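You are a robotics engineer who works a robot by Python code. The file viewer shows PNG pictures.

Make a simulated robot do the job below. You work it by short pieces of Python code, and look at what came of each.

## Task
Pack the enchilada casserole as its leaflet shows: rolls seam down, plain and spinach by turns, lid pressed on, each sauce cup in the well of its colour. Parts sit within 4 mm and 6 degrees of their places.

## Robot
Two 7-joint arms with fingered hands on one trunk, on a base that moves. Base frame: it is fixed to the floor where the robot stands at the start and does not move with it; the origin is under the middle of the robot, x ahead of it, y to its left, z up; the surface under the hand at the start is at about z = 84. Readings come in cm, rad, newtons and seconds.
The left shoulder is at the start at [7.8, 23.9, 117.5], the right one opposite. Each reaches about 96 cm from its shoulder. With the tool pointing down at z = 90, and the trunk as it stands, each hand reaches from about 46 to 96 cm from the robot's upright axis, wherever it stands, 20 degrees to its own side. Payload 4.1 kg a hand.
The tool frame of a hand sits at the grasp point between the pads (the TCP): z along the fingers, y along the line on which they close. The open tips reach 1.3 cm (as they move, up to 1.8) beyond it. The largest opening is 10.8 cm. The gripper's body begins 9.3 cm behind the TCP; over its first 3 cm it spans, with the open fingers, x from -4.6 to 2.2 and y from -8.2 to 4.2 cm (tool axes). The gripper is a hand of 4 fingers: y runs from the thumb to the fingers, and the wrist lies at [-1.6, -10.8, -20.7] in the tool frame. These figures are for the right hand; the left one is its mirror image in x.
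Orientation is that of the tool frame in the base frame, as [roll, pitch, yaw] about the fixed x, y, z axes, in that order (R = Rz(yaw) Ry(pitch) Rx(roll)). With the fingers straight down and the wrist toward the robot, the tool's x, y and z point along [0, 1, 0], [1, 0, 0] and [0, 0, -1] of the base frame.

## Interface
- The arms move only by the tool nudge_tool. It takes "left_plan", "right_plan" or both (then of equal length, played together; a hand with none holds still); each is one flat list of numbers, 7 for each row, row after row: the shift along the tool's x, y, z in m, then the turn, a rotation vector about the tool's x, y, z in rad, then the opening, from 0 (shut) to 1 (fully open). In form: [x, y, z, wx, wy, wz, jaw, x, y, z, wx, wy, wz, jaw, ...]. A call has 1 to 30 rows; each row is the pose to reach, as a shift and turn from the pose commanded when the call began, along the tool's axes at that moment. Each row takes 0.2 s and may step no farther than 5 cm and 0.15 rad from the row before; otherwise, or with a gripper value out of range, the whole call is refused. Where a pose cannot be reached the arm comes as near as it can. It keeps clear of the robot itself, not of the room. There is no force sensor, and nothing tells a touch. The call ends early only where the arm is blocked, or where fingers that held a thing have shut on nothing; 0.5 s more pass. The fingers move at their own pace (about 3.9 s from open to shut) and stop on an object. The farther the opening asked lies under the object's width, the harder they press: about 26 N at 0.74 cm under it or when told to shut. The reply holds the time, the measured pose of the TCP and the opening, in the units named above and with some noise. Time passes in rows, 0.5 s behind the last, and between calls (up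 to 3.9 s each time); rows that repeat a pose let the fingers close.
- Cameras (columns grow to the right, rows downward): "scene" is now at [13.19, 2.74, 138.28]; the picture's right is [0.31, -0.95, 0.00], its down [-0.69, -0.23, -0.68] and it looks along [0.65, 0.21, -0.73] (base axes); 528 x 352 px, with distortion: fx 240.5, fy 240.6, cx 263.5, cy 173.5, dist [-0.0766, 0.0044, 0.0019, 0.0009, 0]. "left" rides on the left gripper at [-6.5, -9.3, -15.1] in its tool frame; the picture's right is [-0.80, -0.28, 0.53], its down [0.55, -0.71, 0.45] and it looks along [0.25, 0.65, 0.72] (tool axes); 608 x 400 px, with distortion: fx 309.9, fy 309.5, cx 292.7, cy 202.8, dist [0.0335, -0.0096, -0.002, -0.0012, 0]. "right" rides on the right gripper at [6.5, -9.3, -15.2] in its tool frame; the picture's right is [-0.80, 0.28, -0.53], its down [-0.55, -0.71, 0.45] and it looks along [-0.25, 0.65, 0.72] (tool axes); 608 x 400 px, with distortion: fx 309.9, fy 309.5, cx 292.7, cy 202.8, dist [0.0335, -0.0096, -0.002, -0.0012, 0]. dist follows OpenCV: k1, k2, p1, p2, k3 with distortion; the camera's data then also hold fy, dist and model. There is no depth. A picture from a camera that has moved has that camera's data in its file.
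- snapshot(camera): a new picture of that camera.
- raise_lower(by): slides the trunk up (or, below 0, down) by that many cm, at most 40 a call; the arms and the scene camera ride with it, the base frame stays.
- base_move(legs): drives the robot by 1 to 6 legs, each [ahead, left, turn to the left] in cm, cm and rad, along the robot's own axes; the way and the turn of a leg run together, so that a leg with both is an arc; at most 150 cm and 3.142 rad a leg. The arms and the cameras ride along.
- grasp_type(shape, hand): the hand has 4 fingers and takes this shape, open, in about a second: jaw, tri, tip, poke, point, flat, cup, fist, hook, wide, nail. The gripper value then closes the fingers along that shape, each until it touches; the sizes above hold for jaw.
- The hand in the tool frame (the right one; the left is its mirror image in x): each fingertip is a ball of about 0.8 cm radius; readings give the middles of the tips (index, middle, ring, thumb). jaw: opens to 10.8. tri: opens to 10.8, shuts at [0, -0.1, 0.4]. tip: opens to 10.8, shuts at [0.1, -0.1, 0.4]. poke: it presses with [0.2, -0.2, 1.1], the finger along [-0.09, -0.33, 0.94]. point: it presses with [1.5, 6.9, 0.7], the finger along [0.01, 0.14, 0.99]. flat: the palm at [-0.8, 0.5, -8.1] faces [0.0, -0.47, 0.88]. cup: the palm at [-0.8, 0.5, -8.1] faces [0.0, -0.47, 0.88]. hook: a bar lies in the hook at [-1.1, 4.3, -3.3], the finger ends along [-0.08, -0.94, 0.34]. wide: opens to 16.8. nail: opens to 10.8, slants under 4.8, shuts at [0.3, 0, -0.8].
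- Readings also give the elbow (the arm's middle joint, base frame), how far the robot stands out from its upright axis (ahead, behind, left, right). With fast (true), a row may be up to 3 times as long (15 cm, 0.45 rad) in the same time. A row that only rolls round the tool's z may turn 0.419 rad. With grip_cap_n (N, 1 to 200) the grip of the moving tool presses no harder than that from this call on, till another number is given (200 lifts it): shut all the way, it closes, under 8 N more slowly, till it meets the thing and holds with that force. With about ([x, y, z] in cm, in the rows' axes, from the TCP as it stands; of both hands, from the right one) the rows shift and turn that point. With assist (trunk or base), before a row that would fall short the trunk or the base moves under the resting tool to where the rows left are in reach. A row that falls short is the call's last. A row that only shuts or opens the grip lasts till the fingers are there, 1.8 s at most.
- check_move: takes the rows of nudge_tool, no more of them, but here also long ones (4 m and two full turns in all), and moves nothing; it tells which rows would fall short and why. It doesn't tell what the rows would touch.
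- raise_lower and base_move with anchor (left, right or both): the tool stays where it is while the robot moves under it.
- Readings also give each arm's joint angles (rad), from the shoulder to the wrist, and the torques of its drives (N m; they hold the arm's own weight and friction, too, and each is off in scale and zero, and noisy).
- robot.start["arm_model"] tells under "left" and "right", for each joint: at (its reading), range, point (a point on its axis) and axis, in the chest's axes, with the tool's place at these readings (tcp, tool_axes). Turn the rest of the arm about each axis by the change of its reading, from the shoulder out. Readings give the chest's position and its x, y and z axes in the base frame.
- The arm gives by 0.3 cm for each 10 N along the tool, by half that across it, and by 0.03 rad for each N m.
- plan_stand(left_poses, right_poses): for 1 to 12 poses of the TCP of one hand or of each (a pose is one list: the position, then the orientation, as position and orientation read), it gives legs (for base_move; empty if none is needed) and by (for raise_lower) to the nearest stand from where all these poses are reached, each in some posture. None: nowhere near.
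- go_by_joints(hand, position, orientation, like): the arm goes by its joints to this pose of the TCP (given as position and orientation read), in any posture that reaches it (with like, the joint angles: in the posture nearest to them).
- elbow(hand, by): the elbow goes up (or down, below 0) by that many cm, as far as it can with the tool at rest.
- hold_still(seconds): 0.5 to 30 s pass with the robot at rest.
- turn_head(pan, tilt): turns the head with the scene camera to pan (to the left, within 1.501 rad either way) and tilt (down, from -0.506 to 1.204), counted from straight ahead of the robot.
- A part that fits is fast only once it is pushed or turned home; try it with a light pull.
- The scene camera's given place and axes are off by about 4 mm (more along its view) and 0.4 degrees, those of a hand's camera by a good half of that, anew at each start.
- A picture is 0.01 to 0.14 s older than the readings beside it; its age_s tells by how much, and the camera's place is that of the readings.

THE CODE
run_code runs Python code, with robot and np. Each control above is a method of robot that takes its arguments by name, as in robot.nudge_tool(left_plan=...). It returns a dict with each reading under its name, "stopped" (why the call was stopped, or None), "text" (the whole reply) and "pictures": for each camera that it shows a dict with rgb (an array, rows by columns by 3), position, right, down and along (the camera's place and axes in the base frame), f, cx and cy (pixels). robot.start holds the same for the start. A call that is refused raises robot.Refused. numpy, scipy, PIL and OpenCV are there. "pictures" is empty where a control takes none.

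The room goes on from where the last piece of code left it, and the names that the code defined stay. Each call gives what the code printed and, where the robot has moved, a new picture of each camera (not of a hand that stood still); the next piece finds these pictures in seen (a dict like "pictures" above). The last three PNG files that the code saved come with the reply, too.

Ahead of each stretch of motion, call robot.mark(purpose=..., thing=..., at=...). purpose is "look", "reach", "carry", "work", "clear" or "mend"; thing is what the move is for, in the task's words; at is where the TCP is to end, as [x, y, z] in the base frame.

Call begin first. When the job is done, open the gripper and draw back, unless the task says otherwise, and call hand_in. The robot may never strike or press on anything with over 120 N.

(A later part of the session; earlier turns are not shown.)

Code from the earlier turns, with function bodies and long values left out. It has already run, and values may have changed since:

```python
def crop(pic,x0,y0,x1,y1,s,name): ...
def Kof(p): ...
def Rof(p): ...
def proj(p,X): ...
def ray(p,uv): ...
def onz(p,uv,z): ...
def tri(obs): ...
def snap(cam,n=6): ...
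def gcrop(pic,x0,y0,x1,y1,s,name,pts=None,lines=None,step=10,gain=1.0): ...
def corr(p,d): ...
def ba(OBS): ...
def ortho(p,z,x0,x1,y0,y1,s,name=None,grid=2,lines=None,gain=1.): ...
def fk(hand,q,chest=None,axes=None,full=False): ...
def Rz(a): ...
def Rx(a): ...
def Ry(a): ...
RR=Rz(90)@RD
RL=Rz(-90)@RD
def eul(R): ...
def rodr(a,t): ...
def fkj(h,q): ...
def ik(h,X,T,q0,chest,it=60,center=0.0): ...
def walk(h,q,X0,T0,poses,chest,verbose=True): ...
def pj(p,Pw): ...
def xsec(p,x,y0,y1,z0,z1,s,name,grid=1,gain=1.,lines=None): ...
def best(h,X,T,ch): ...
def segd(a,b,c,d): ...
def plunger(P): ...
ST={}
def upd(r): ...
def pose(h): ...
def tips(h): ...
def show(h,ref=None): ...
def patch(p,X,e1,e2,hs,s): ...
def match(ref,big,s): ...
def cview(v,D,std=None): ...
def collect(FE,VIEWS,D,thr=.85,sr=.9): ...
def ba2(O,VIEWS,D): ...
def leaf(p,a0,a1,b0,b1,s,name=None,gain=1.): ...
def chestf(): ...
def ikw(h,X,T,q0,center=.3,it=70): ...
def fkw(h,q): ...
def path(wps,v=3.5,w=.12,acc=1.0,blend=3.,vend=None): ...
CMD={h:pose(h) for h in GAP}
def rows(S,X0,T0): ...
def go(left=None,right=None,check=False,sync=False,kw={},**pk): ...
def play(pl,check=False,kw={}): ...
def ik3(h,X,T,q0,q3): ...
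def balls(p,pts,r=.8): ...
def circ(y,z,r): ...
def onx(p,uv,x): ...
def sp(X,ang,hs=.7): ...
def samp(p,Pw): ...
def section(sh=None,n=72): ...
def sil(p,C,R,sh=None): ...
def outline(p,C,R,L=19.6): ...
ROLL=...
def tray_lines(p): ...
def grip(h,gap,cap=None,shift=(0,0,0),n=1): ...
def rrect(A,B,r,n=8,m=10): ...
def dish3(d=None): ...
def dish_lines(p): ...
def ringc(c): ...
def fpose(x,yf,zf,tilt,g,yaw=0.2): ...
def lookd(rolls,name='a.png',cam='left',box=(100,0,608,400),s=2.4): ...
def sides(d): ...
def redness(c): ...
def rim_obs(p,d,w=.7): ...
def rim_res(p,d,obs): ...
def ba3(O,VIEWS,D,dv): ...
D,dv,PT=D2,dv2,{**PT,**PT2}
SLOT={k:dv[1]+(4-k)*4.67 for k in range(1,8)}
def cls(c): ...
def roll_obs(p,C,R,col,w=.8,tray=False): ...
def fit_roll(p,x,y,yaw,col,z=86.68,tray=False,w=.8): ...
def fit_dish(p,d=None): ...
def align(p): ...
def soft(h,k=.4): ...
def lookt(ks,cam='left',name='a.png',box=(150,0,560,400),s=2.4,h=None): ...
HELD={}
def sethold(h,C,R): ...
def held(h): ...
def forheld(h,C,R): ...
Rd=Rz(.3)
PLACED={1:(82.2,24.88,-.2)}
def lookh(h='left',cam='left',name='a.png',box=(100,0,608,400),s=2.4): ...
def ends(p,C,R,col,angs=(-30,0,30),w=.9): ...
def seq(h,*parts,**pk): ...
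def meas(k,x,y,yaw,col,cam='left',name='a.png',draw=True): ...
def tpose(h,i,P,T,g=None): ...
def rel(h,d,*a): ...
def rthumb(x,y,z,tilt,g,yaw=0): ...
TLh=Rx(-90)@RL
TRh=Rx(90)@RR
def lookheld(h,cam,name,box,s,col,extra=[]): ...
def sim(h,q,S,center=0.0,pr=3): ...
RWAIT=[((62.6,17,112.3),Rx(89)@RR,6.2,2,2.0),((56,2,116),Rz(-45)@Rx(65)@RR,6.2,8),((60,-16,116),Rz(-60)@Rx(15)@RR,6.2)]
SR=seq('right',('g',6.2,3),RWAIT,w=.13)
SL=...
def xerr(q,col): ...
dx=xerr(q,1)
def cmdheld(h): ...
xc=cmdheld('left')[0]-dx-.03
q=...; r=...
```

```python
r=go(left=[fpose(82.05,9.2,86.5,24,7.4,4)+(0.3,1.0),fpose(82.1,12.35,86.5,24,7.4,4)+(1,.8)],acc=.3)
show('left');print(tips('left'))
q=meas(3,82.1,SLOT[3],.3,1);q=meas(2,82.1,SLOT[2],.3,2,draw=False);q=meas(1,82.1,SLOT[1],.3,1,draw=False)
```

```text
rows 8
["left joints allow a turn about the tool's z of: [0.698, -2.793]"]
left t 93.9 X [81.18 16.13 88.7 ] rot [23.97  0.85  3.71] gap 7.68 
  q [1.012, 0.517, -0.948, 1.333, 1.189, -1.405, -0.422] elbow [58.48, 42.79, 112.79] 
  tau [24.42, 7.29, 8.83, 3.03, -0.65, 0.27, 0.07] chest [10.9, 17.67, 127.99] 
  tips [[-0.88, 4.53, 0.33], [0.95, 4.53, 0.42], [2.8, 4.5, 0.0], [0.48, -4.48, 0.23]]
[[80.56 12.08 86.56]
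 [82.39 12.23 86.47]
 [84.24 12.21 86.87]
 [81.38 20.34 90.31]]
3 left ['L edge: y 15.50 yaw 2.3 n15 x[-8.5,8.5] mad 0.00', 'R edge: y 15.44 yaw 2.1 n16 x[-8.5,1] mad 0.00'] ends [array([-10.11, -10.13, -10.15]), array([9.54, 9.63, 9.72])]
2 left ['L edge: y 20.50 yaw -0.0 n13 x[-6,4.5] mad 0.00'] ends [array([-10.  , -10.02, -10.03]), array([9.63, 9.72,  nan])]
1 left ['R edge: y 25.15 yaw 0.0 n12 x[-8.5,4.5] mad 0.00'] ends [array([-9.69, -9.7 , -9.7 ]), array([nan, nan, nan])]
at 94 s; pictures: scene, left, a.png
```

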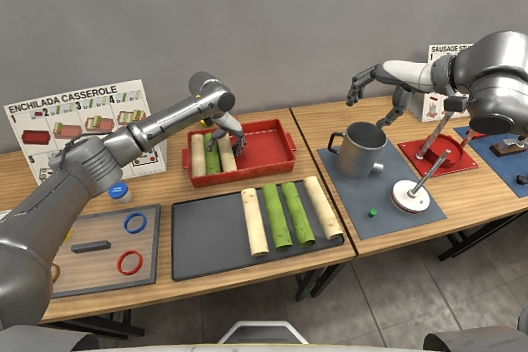

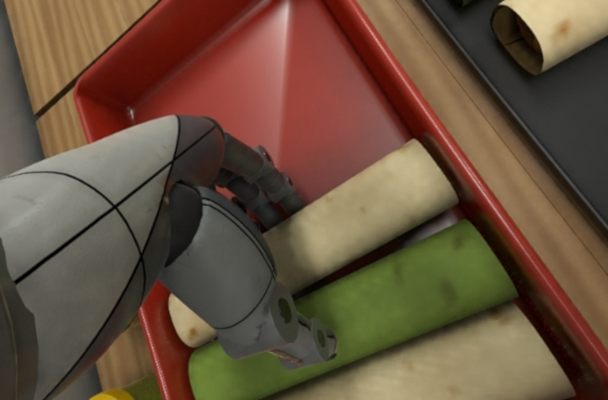

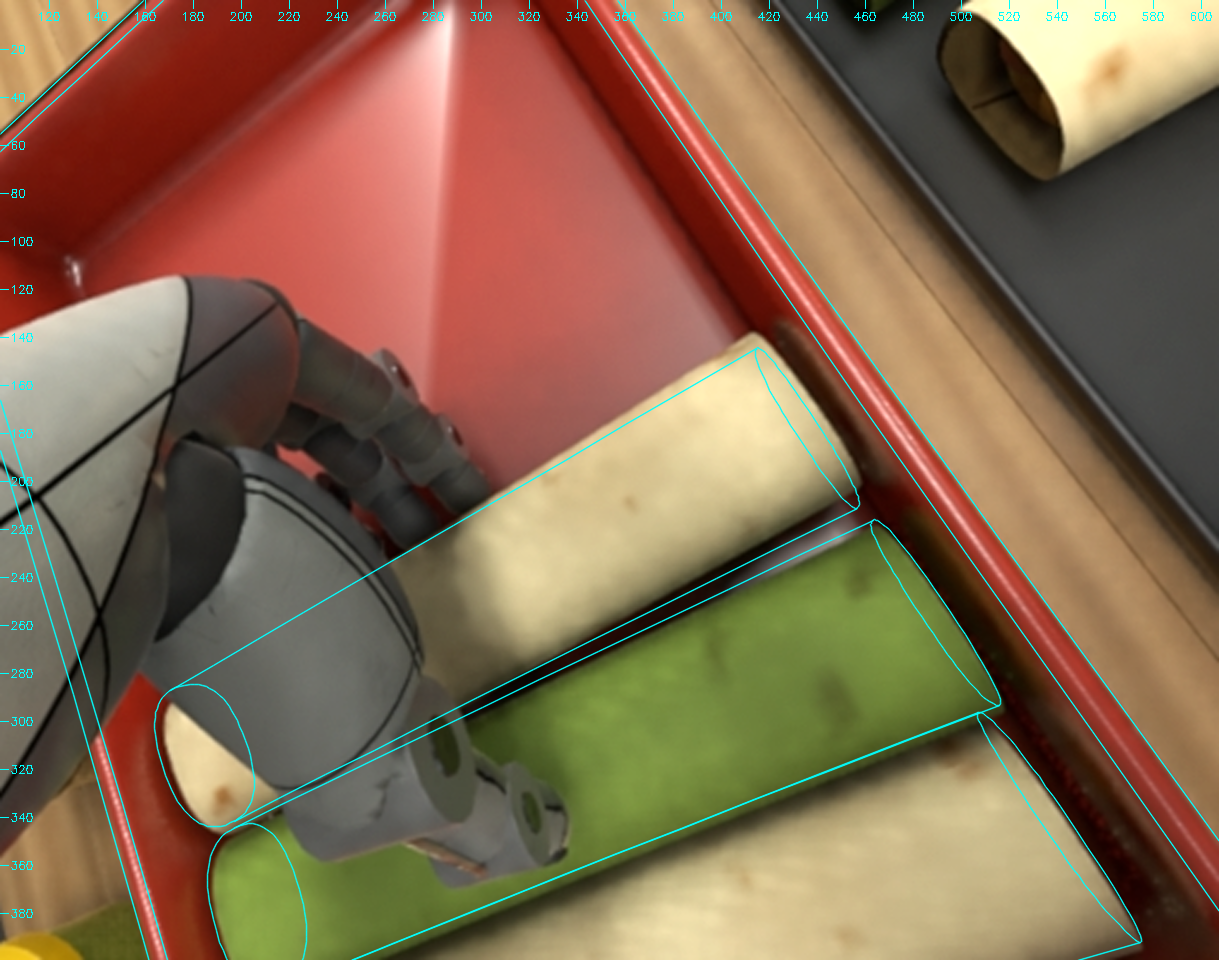

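```python
PLACED[3]=(81.89,15.42,2.1)
robot.mark(purpose='work',thing='plain roll beside the second spinach roll',at=list(map(float,fpose(55.0,11.9,86.5,-3,5.6,1.5)[0])))
r=go(left=[fpose(82.0,11.4,92,20,7.2,3)+(2.5,2.0),fpose(68,9,95,3,6.2,1.5)+(5,),fpose(55.0,7.6,90.6,-10,5.6,1.0)])
soft('left');print(tips('left'))
if np.linalg.norm(pose('left')[0]-CMD['left'][0])<.3:
    r=go(left=[fpose(55.0,7.6,87.2,-10,5.6,1.0)+(.4,1.1),fpose(55.0,8.8,86.7,-6,5.6,1.5)+(.6,.6),fpose(55.0,11.9,86.5,-3,5.6,1.5)+(.1,.9),fpose(55.0,11.3,90.2,-3,5.6,1.0)+(1.0,1.5),fpose(55.35,1.3,90.6,-10,5.6,.5)],acc=.6)
soft('left');show('left');print(tips('left'))
ROLL[4]=[54.85,14.95,0]
lookt([4,5,6]);lookt([4,5,6,7],'scene','b.png',(160,160,360,290),5,'left');
q=meas(1,*PLACED[1],1,'scene',draw=False);q=meas(2,*PLACED[2],2,'scene',draw=False);q=meas(3,*PLACED[3],1,'scene',draw=False)
```

```text
rows 14
["left joints allow a turn about the tool's z of: [4.712, -1.92]"]
[[53.53  7.71 90.49]
 [55.53  7.65 90.58]
 [57.17  7.67 90.92]
 [54.75 14.7  89.32]]
rows 24
["left joints allow a turn about the tool's z of: [4.887, -1.571]"]
left t 102.9 X [54.59  4.9  90.31] rot [-10.12   0.2    0.31] gap 5.56 
  q [0.503, 0.532, -0.913, 2.201, 0.81, -1.117, -0.033] elbow [45.97, 51.06, 99.09] 
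  tau [13.35, 3.35, 7.52, 6.42, -0.68, 1.12, 0.1] chest [10.88, 17.75, 127.87] 
  tips [[-0.95, 3.47, 0.45], [1.05, 3.57, 0.38], [2.69, 3.64, 0.05], [0.37, -3.6, 0.39]]
[[53.66  1.4  90.48]
 [55.66  1.32 90.56]
 [57.3   1.32 90.89]
 [54.94  8.38 89.29]]
4 ['R edge: y 14.85 yaw -0.8 n8 x[-8.5,-5] mad 0.00']
5 ['L edge: y 4.33 yaw -1.2 n15 x[-6,8.5] mad 0.01']
6 ['R edge: y -1.69 yaw 0.4 n17 x[-8.5,4] mad 0.01']
4 ['L edge: y 15.11 yaw -0.6 n13 x[-8.5,4.5] mad 0.05', 'R edge: y 14.84 yaw 0.0 n13 x[-8.5,8] mad 0.05']
5 ['R edge: y 4.22 yaw -0.7 n15 x[-8.5,4] mad 0.04']
6 ['R edge: y -1.85 yaw 0.2 n28 x[-8.5,8.5] mad 0.04']
7 []
1 scene ['L edge: y 24.94 yaw -0.6 n11 x[1,6] mad 0.02'] ends [array([nan, nan, nan]), array([nan, nan, nan])]
2 scene [] ends [array([nan, nan, nan]), array([nan, nan, nan])]
3 scene ['R edge: y 15.29 yaw 2.5 n15 x[-4.5,7.5] mad 0.03'] ends [array([nan, nan, nan]), array([nan, nan, nan])]
at 103 s; pictures: scene, left, a.png, b.png
```

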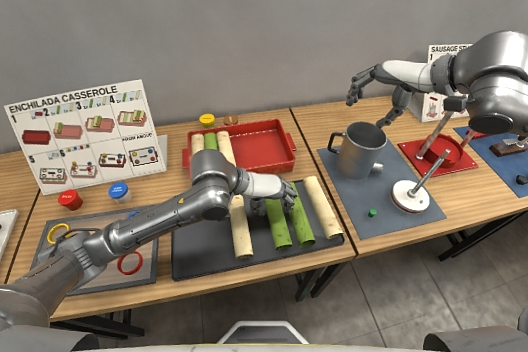

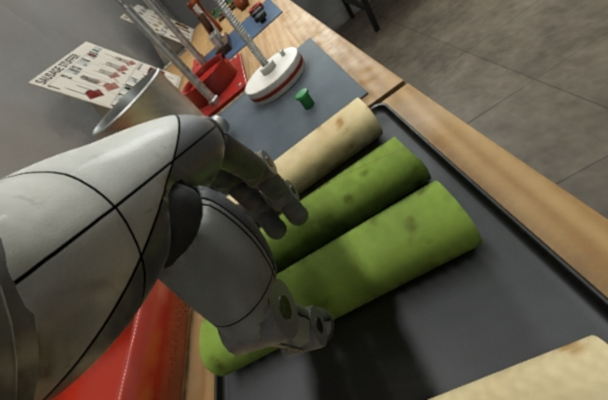

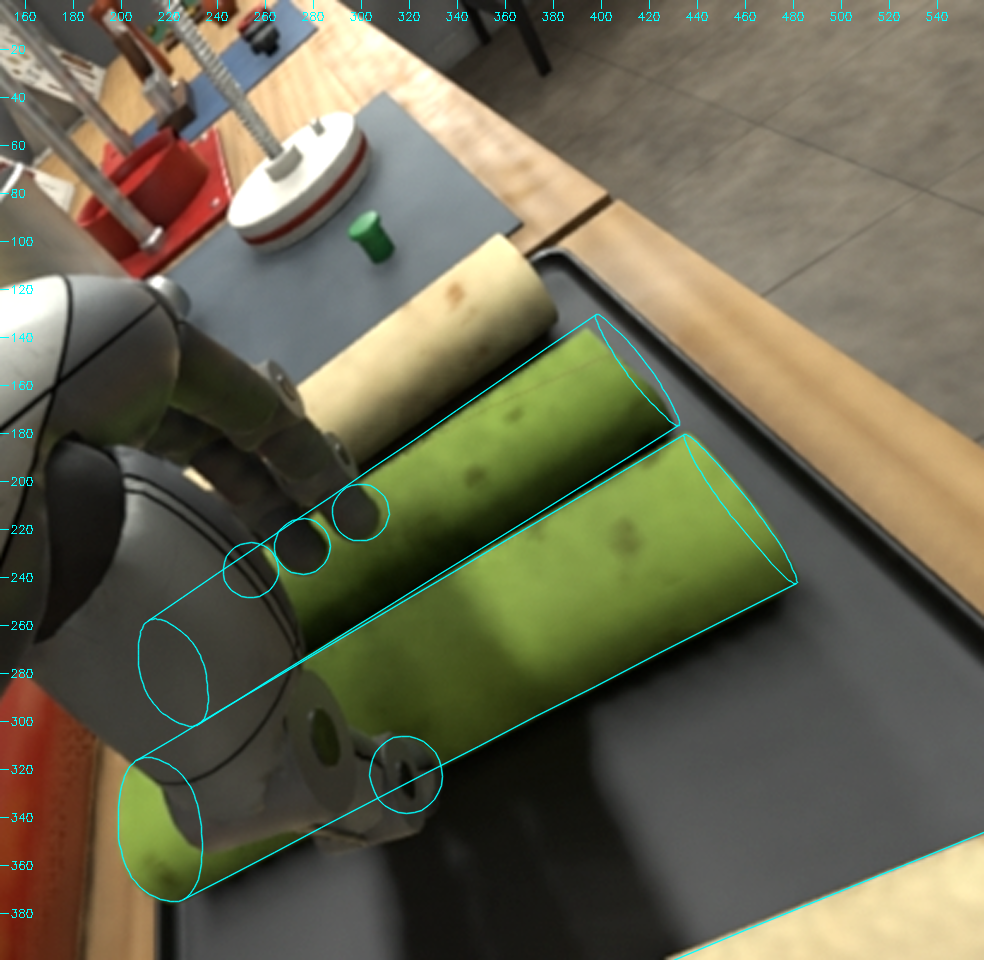

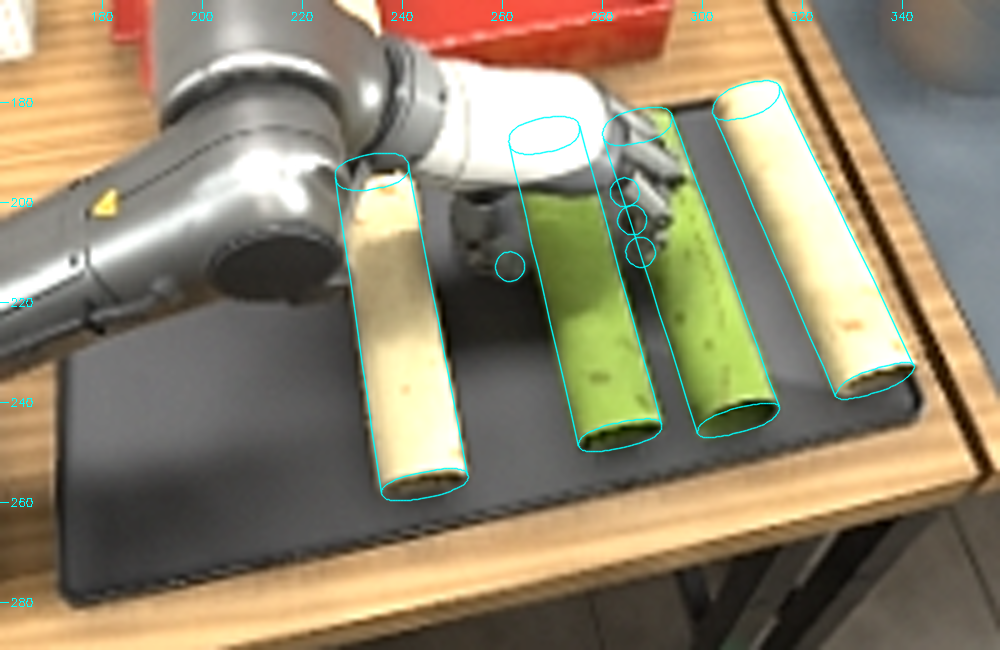

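```python
ROLL[4]=[54.85,14.92,-.5]
robot.mark(purpose='reach',thing='second spinach roll',at=list(map(float,fpose(55.3,2.7,86.25,-2,5.6,.5)[0])))
r=play({'left':seq('left',[fpose(55.3,1.3,87.3,-10,5.6,.5)+(.4,1.1),fpose(55.3,2.2,86.95,-7,5.6,.5)+(.5,.55),fpose(55.3,2.7,86.25,-2,5.6,.5)+(1,.8)],('g',0,2),acc=.6)},kw=dict(grip_cap_n=14))
show('left');print(tips('left'))
ROLL[5]=[55.3,6.35,0]
q=lookt([5,6]);print(ends(q,(55.3,6.35,86.3),Rz(0),2))
```

```text
rows 14
["left joints allow a turn about the tool's z of: [4.363, -1.745]"]
left t 107.2 X [54.72  6.34 86.51] rot [-1.87 -0.12  0.57] gap 4.1 
  q [0.52, 0.52, -0.979, 2.143, 0.761, -1.194, -0.014] elbow [46.22, 50.06, 99.33] 
  tau [14.05, 2.65, 7.17, 6.24, -0.54, 0.79, 0.18] chest [10.88, 17.76, 127.87] 
  tips [[-0.79, 2.66, 0.47], [0.96, 2.74, 0.43], [2.8, 2.91, 0.01], [0.27, -2.9, 0.32]]
[[53.96  3.66 86.13]
 [55.71  3.6  86.17]
 [57.55  3.46 86.6 ]
 [54.96  9.23 86.1 ]]
5 ['L edge: y 6.49 yaw -1.6 n16 x[-8.5,8.5] mad 0.01', 'R edge: y 6.37 yaw -1.2 n20 x[-8.5,8.5] mad 0.01']
6 ['R edge: y -1.55 yaw 0.4 n17 x[-8,4] mad 0.01']
[array([  nan, -9.82, -9.81]), array([ nan, 9.86,  nan])]
at 107 s; pictures: scene, left, a.png
```

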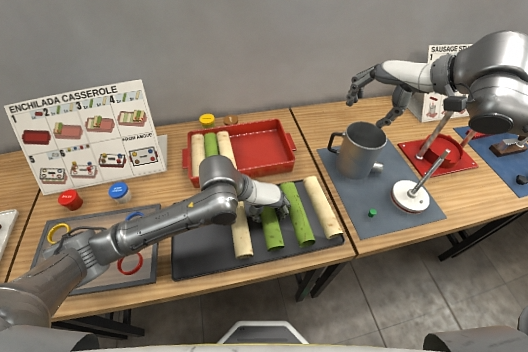

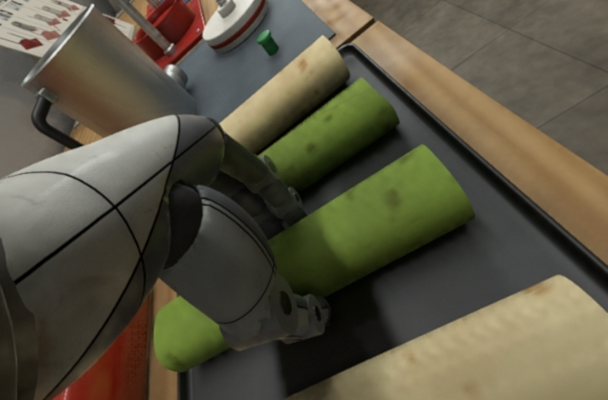

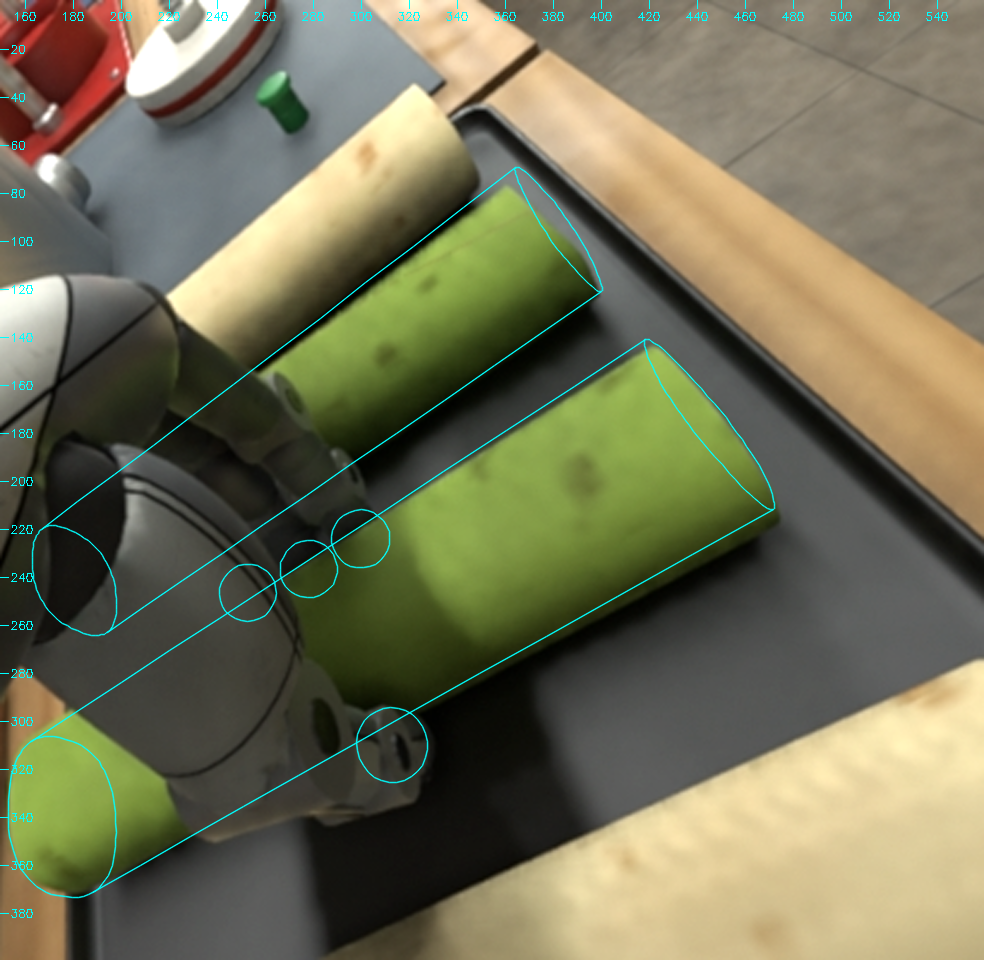

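```python
sethold('left',(55.35,6.43,86.3),Rz(-1.1))
robot.mark(purpose='carry',thing='second spinach roll',at=list(map(float,forheld('left',(82.1,7.4,86.65),Rd)[0])))
r=go(left=[forheld('left',(55.5,6.45,90.8),Rz(-1))+(1.8,1.4),forheld('left',(61,6.6,94.3),Rd)+(4,),forheld('left',(79.5,7.3,94.3),Rd)+(3,),forheld('left',(82.1,7.4,92.2),Rd)],acc=.8)
soft('left');show('left');print(held('left')[0])
q=lookh();dx=xerr(q,2);print(dx)
C,R=held('left');print(fit_roll(align(q),C[0],C[1],.3,2,C[2]))
```

```text
rows 15
["left joints allow a turn about the tool's z of: [0.873, -3.142]"]
left t 110.7 X [81.43  7.29 92.39] rot [-1.92 -0.43  1.94] gap 3.92 
  q [0.941, 0.483, -0.761, 1.382, 1.312, -1.162, -0.546] elbow [57.68, 42.84, 110.58] 
  tau [24.62, 6.47, 9.48, 5.4, -0.38, 1.02, 0.2] chest [10.94, 17.57, 127.87] 
  tips [[-0.88, 2.73, 0.43], [1.0, 2.74, 0.52], [2.8, 2.91, 0.01], [0.27, -2.9, 0.32]]
[82.06  7.39 92.18]
dish (array([82.18, 10.79,  0.28]), array([ 1, 21,  0,  0]))
ends [array([-9.81, -9.81, -9.88]), array([nan, nan, nan])]
0.012225382969802467
['L edge: y 7.37 yaw -0.0 n21 x[-8.5,8.5] mad 0.01', 'R edge: y 7.29 yaw 0.0 n12 x[-8.5,-1] mad 0.02']
at 111 s; pictures: scene, left, a.png
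```

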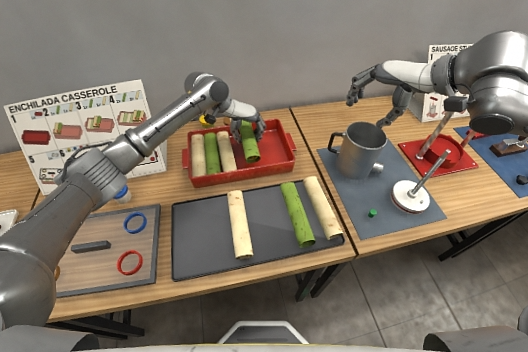

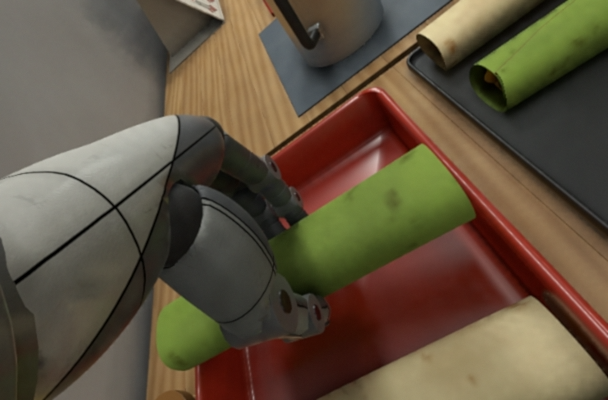

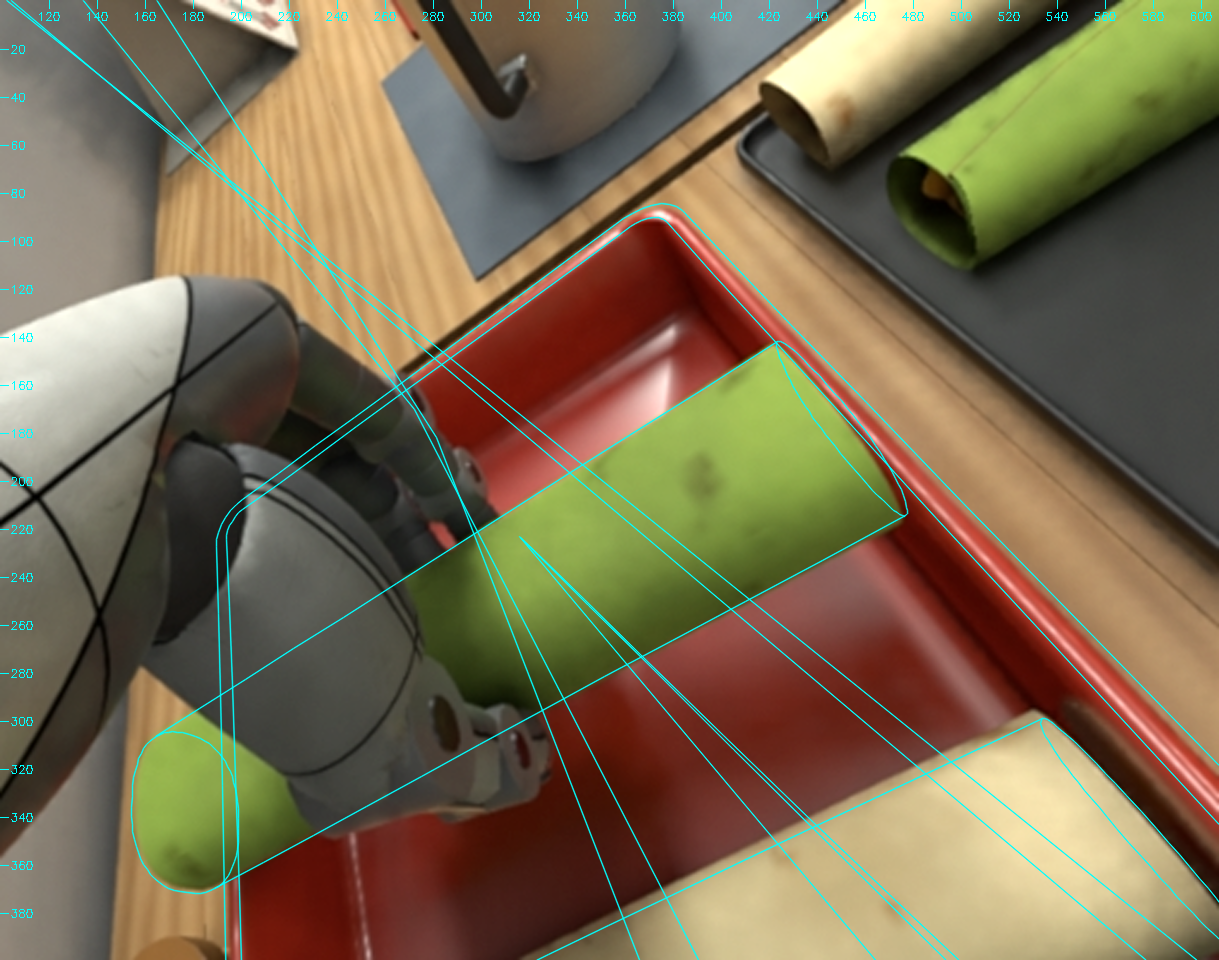

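```python
_outline=outline
def outline(p,C,R,L=19.6):
    d=np.array(C,float)-p['position']
    if d@p['along']/np.linalg.norm(d)<.6: return []
    return _outline(p,C,R,L)
xc=cmdheld('left')[0]-dx+.02
r=play({'left':seq('left',[forheld('left',(xc,7.4,86.62),Rz(.6))+(1,1.2)],('g',5.1,1))})
robot.mark(purpose='work',thing='second spinach roll',at=list(map(float,fpose(82.2,SLOT[4]-3.1,86.5,24,7.4,3)[0])))
r=go(left=[fpose(82.1,3.9,86.5,24,7.4,3)],w=.1)
soft('left');show('left');print(tips('left'))
q=meas(4,82.1,7.4,.3,2);q=meas(3,82.1,15.4,2,1,draw=False)
```

```text
rows 7
["left joints allow a turn about the tool's z of: [0.698, -2.967]"]
rows 8
["left joints allow a turn about the tool's z of: [0.349, -2.269]"]
left t 115.5 X [81.25  7.68 88.61] rot [24.16  0.33  2.94] gap 7.59 
  q [1.107, 0.328, -0.977, 1.126, 1.162, -1.381, -0.428] elbow [59.1, 35.05, 113.47] 
  tau [25.38, 5.56, 8.19, 3.62, -0.63, 0.48, 0.09] chest [10.93, 17.53, 127.87] 
  tips [[-0.75, 4.41, 0.5], [0.93, 4.41, 0.48], [2.77, 4.47, 0.01], [0.58, -4.49, 0.35]]
[[80.71  3.83 86.35]
 [82.39  3.91 86.37]
 [84.23  3.75 86.79]
 [81.61 11.94 90.13]]
4 left ['L edge: y 7.68 yaw -0.2 n20 x[-8,1.5] mad 0.01', 'R edge: y 7.64 yaw -0.3 n20 x[-8.5,1] mad 0.00'] ends [array([-9.76, -9.78, -9.79]), array([9.75, 9.84, 9.96])]
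3 left ['R edge: y 15.45 yaw 2.3 n24 x[-8.5,7] mad 0.01'] ends [array([-10.13, -10.12, -10.13]), array([nan, nan, nan])]
at 116 s; pictures: scene, left, a.png
```

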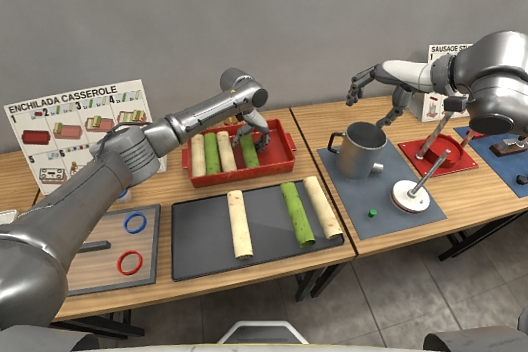

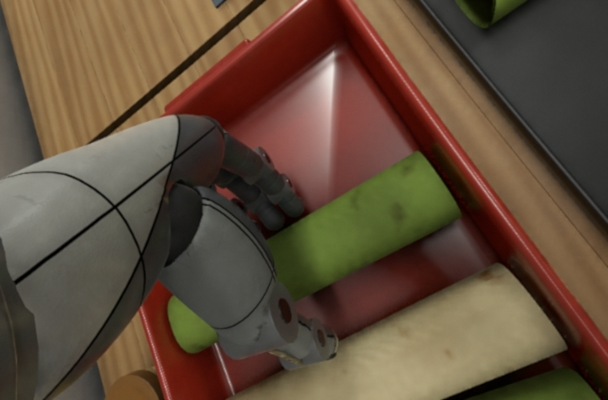

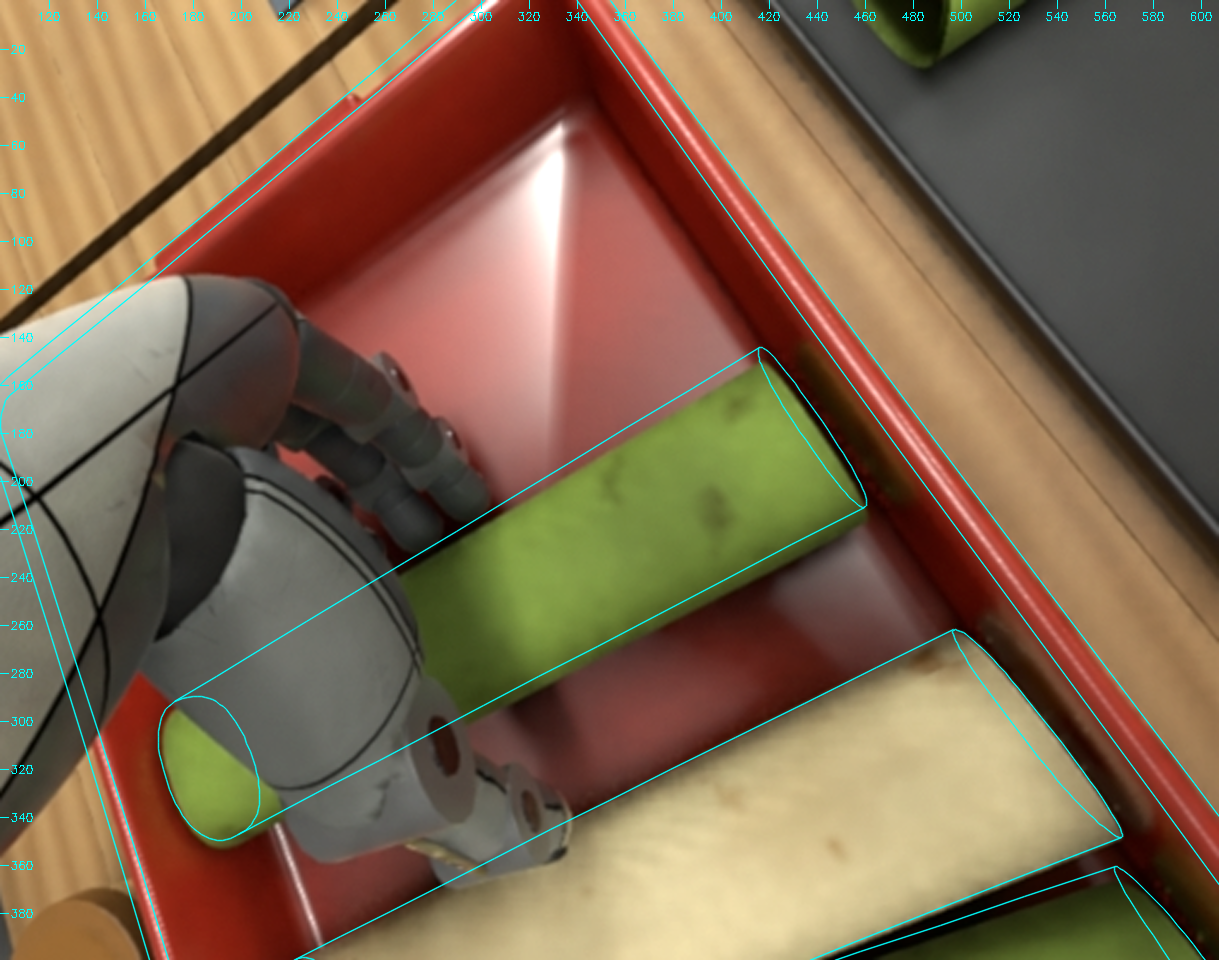

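```python
r=go(left=[fpose(81.9,4.5,86.5,24,7.4,2.4)+(0.3,1.0),fpose(81.85,7.75,86.5,24,7.4,2.4)+(1,.8)],acc=.3)
show('left');print(tips('left'))
q=meas(4,82.1,SLOT[4],.3,2);q=meas(3,82.1,SLOT[3],1,1,draw=False);q=meas(2,82.1,SLOT[2],.3,2,draw=False)
```

```text
rows 9
["left joints allow a turn about the tool's z of: [0.524, -2.618]"]
left t 117.6 X [80.94 11.48 88.85] rot [24.15  0.7   2.45] gap 7.65 
  q [1.059, 0.412, -0.956, 1.23, 1.173, -1.407, -0.436] elbow [59.25, 38.54, 113.05] 
  tau [23.82, 7.18, 8.58, 3.56, -0.6, -0.01, 0.08] chest [10.94, 17.54, 127.87] 
  tips [[-0.82, 4.51, 0.38], [0.97, 4.54, 0.42], [2.77, 4.47, 0.01], [0.58, -4.49, 0.35]]
[[80.29  7.49 86.66]
 [82.08  7.56 86.61]
 [83.88  7.53 87.  ]
 [81.34 15.74 90.37]]
4 left ['L edge: y 10.74 yaw 2.1 n20 x[-8.5,8.5] mad 0.01', 'R edge: y 10.63 yaw 1.7 n15 x[-8.5,1] mad 0.01'] ends [array([-9.78, -9.79, -9.79]), array([9.92, 9.93, 9.95])]
3 left ['L edge: y 15.30 yaw 2.1 n23 x[-8.5,3.5] mad 0.01', 'R edge: y 15.24 yaw 2.1 n21 x[-8.5,8.5] mad 0.01'] ends [array([-10.14, -10.14, -10.12]), array([9.65,  nan,  nan])]
2 left ['R edge: y 19.90 yaw 2.1 n5 x[1.5,4] mad 0.00'] ends [array([-10.01, -10.  , -10.  ]), array([nan, nan, nan])]
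at 118 s; pictures: scene, left, a.png
```

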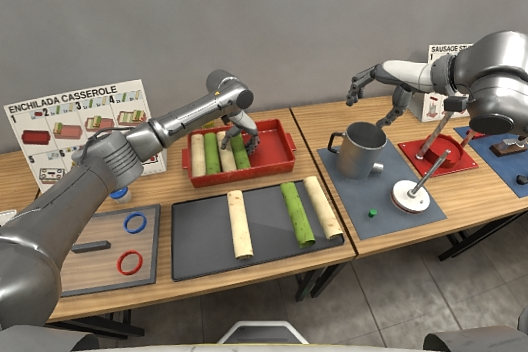

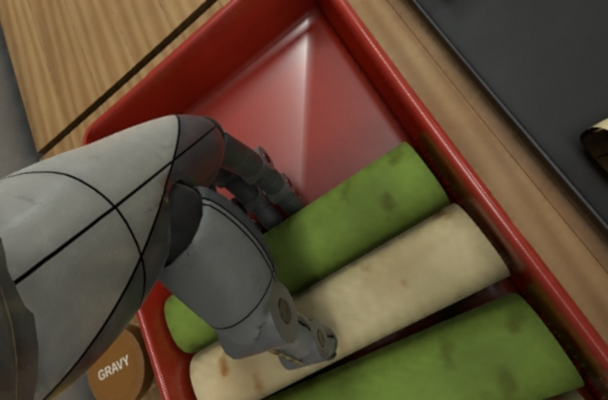

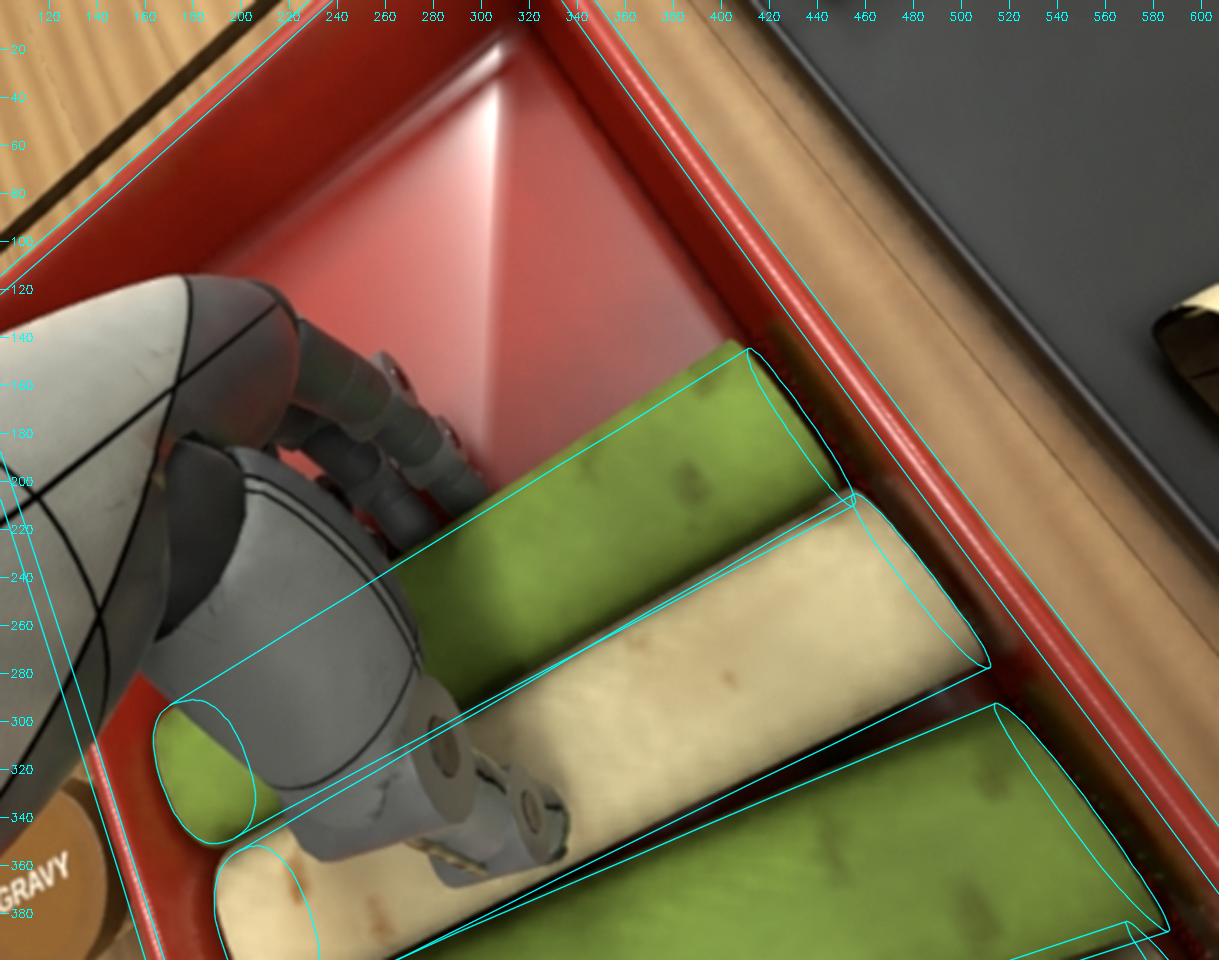

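```python
r=go(left=[fpose(81.0,7.3,86.5,24,7.4,2.2)+(0.5,1.0),fpose(76.3,7.15,86.5,24,7.4,1.5)+(0.2,1.5),fpose(76.35,7.93,86.5,24,7.4,1.5)+(1,.3)],acc=.5)
show('left');print(tips('left'))
q=meas(4,82.1,SLOT[4],.3,2);q=meas(3,82.1,SLOT[3],.3,1,draw=False);q=meas(2,82.1,20.35,0,2,draw=False)
print(fit_dish(corr(snap('left',3),D['left'])))
```

```text
rows 11
["left joints allow a turn about the tool's z of: [1.047, -1.92]"]
left t 120.1 X [75.61 11.83 88.72] rot [23.98  0.4   1.33] gap 7.63 
  q [0.97, 0.476, -0.96, 1.499, 1.122, -1.454, -0.291] elbow [57.75, 42.18, 110.97] 
  tau [22.72, 6.28, 9.67, 3.46, -0.69, 0.25, 0.06] chest [10.9, 17.55, 127.87] 
  tips [[-0.82, 4.51, 0.38], [0.94, 4.52, 0.5], [2.77, 4.47, 0.01], [0.58, -4.49, 0.35]]
[[74.88  7.85 86.54]
 [76.64  7.93 86.42]
 [78.47  7.82 86.89]
 [76.09 16.09 90.22]]
4 left ['L edge: y 11.07 yaw 0.5 n21 x[-8.5,8.5] mad 0.01', 'R edge: y 10.94 yaw 0.5 n13 x[-8.5,8.5] mad 0.01'] ends [array([-9.9 , -9.88, -9.86]), array([  nan,  9.93, 10.03])]
3 left ['L edge: y 15.62 yaw 0.4 n16 x[-8.5,-1] mad 0.00', 'R edge: y 15.57 yaw 0.5 n22 x[-8.5,8.5] mad 0.01'] ends [array([-10.28, -10.3 , -10.29]), array([nan, nan, nan])]
2 left ['R edge: y 20.22 yaw 0.3 n14 x[-8.5,-1.5] mad 0.00'] ends [array([-10.1, -10.1,   nan]), array([nan, nan, nan])]
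(array([82.08, 10.83,  0.33]), array([1, 0, 0, 0]))
at 120 s; pictures: scene, left, a.png
```

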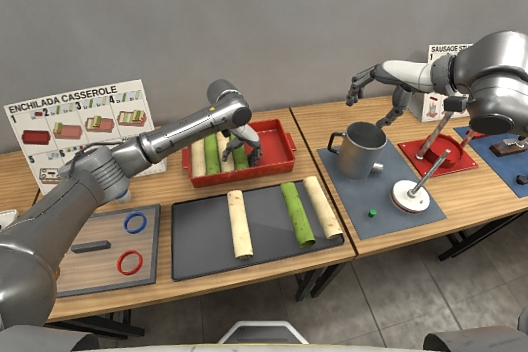

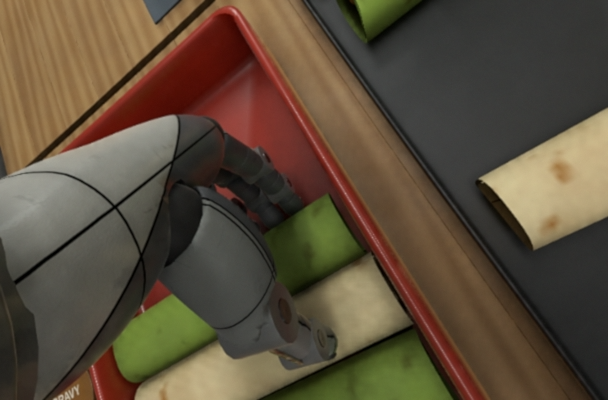

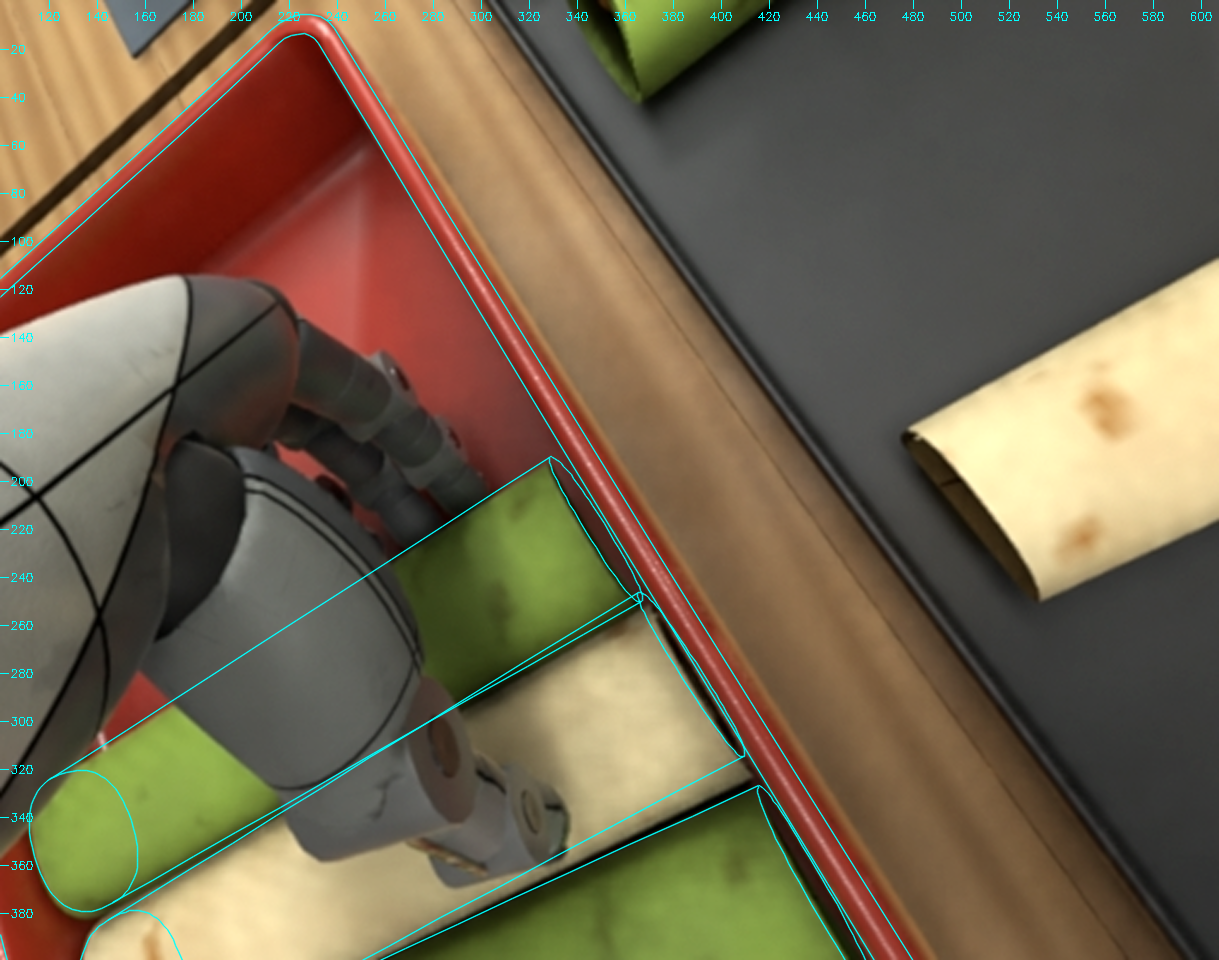

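```python
PLACED[3]=(81.82,15.6,.45);PLACED[4]=(82.2,11.0,.5)
def force(h,q,dtau,P):
    c,H=chestf();X,T,J,Pj=fkj(h,np.array(q));A=J[3:].T/30;Pc=H.T@(np.array(P)-c)-[.5,.35,-.35]
    Jt=np.cross(A,Pc-Pj)/100@H.T;w=np.array([1,1,1.5,1.5,4,4,4])
    return np.linalg.lstsq(Jt*w[:,None],np.array(dtau)*w,rcond=None)[0]
print('earlier drag force',force('left',[0.887,0.606,-0.826,1.452,1.196,-1.381,-0.508],[-7,-3.4,-4.3,-1.1,1.55,0.05,0.35],(80.9,24.9,88.4)))
def mid(x,y,z,tilt,g,yaw=.8):
    T=Rz(yaw)@Rx(tilt)@RL
    return np.array([x,y,z])-T@np.array([0.3,0,0.36]),T,g
robot.mark(purpose='work',thing='second plain roll',at=list(map(float,mid(82.1,15.55,88.55,0,3.1)[0])))
r=go(left=[fpose(76.6,7.5,90.3,18,6.4,1.5)+(1.2,1.3),mid(81.8,15.55,90.8,0,3.15)+(1.0,),mid(81.8,15.55,88.6,0,3.15)+(1,.7)],acc=.6)
show('left');print(tips('left'))
def survey(ks,cam='left',draw=True,name='a.png'):
    q0=corr(snap(cam,5),D[cam]);q=align(q0);print('rim obs',np.bincount([k for k,_ in rim_obs(q,dv)],minlength=4))
    for k in ks:
        x,y,yaw=PLACED[k];xt=dv[0]-np.radians(dv[2])*(y-dv[1]);col=1 if k%2 else 2
        e=ends(q,(xt,y,86.68),Rz(yaw),col)
        print(k,'slot %.2f'%SLOT[k],[s[:30] for s in fit_roll(q,xt,y,yaw,col,w=.6)],'dx near',e[0]+9.91,'far',e[1]-9.91)
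    if draw:
        box,s=((100,0,608,400),2.2) if cam=='left' else ((150,85,310,200),6) if cam=='scene' else ((0,0,400,400),2.4)
        gcrop(q,*box,s,name,lines=dish_lines(q)[:2]+sum([outline(q,(a[0],a[1],86.68),Rz(a[2]),19.85) for a in PLACED.values()],[]),step=20,gain=1.3)
    return q
q=survey([2,3,4])
```

```text
earlier drag force [ -3.65  -1.67 -11.57]
rows 14
["left joints allow a turn about the tool's z of: [1.047, -3.491]"]
left t 123.4 X [81.42 15.54 89.09] rot [0.03 0.23 0.92] gap 3.25 
  q [0.84, 0.583, -0.705, 1.414, 1.361, -1.208, -0.675] elbow [55.48, 47.95, 109.13] 
  tau [22.02, 7.89, 8.12, 3.78, -0.46, 0.44, 0.09] chest [10.89, 17.59, 127.87] 
  tips [[-0.92, 2.32, 0.37], [0.98, 2.25, 0.47], [2.72, 2.43, 0.0], [0.18, -2.27, 0.27]]
[[80.54 13.21 88.72]
 [82.43 13.31 88.61]
 [84.18 13.15 89.08]
 [81.56 17.81 88.82]]
rim obs [ 6 33  0 12]
2 slot 20.17 ['L edge: y 20.22 yaw -0.7 n15 x', 'R edge: y 20.21 yaw -0.7 n17 x'] dx near [-0.01  0.    0.  ] far [nan nan nan]
3 slot 15.50 ['L edge: y 15.29 yaw -0.8 n12 x', 'R edge: y 15.51 yaw -0.1 n15 x'] dx near [-0.19 -0.19 -0.19] far [-0.21 -0.3  -0.33]
4 slot 10.83 ['R edge: y 10.95 yaw -0.2 n15 x'] dx near [ nan 0.11 0.1 ] far [  nan   nan -0.01]
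at 123 s; pictures: scene, left, a.png
```

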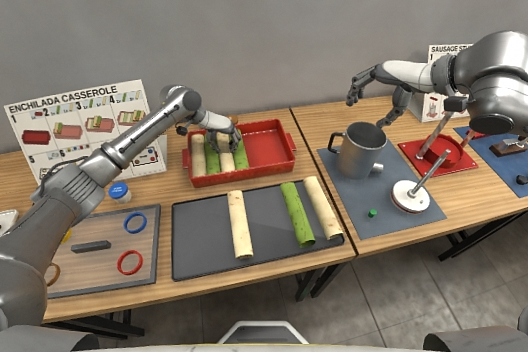

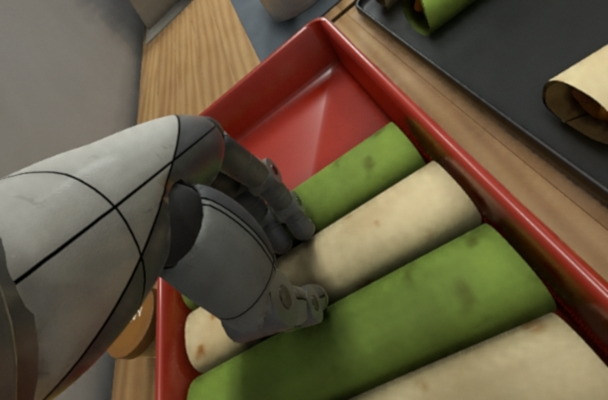

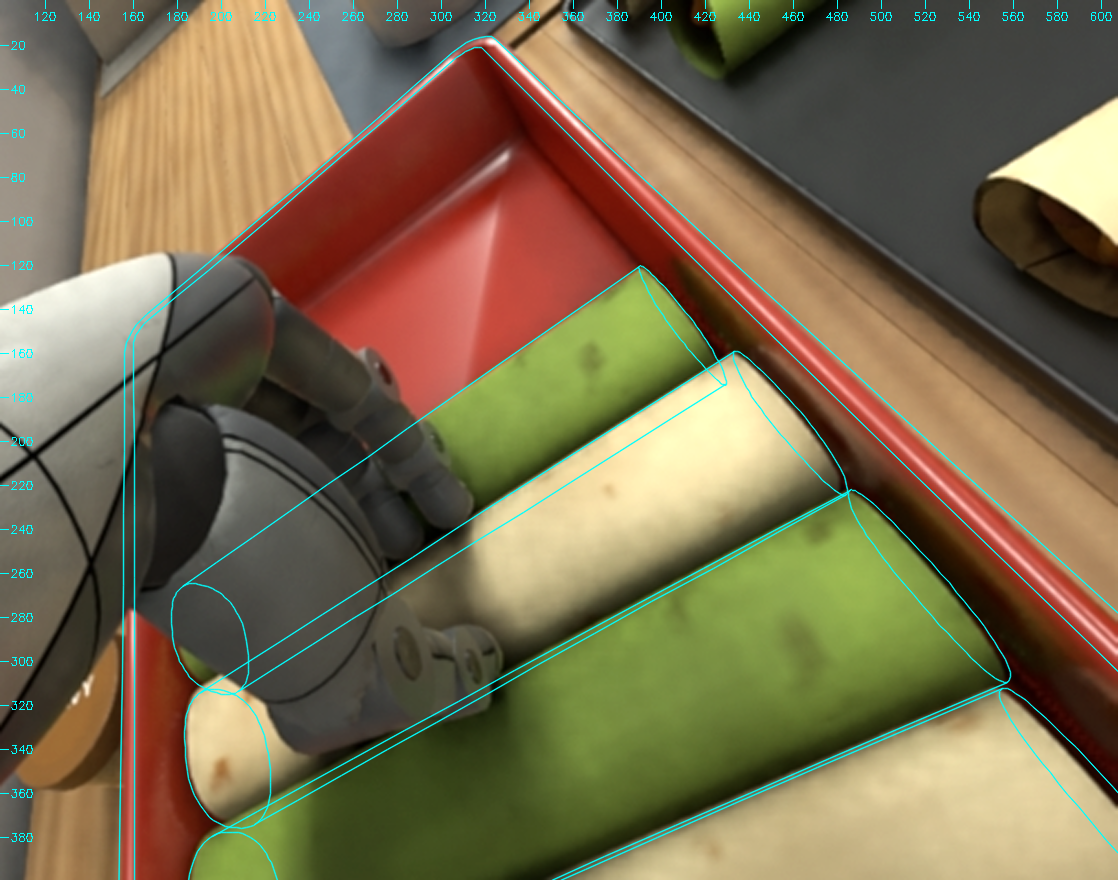

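```python
tau0=np.array([23.0,8.6,9.5,5.0,-.3,.9,.17])
X,T=CMD['left']
r=play({'left':[(X,T,2.6)]*2+[(X+[d,0,0],T,2.6) for d in(.1,.2,.3)]},kw=dict(grip_cap_n=8))
show('left');print(tips('left'),force('left',ST['left_joint angles'],np.array(ST['left_joint torques'])-tau0,pose('left')[0]))
q=survey([2,3,4])
```

```text
rows 5
["left joints allow a turn about the tool's z of: [0.873, -3.491]"]
left t 125.1 X [81.71 15.48 89.11] rot [0.14 0.52 0.86] gap 2.71 
  q [0.846, 0.579, -0.705, 1.4, 1.365, -1.21, -0.681] elbow [55.84, 47.95, 109.03] 
  tau [21.98, 8.4, 8.06, 3.82, -0.63, 0.59, 0.08] chest [10.76, 17.68, 127.92] 
  tips [[-0.75, 1.92, 0.29], [0.95, 2.18, 0.35], [2.69, 1.7, 0.01], [-0.03, -1.87, 0.18]]
[[80.99 13.55 88.82]
 [82.69 13.32 88.75]
 [84.42 13.82 89.07]
 [81.65 17.35 88.94]] [ 0.73  0.35 -3.46]
rim obs [ 2 33  0 11]
2 slot 20.17 ['L edge: y 20.25 yaw -0.5 n15 x', 'R edge: y 20.23 yaw -0.4 n26 x'] dx near [-0.02 -0.01 -0.  ] far [nan nan nan]
3 slot 15.50 ['L edge: y 15.32 yaw -0.4 n18 x', 'R edge: y 15.53 yaw 0.2 n14 x['] dx near [-0.18 -0.16 -0.16] far [-0.24 -0.3  -0.31]
4 slot 10.83 ['R edge: y 10.97 yaw 0.4 n15 x['] dx near [0.12 0.12 0.12] far [  nan   nan -0.01]
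at 125 s; pictures: scene, left, a.png
```

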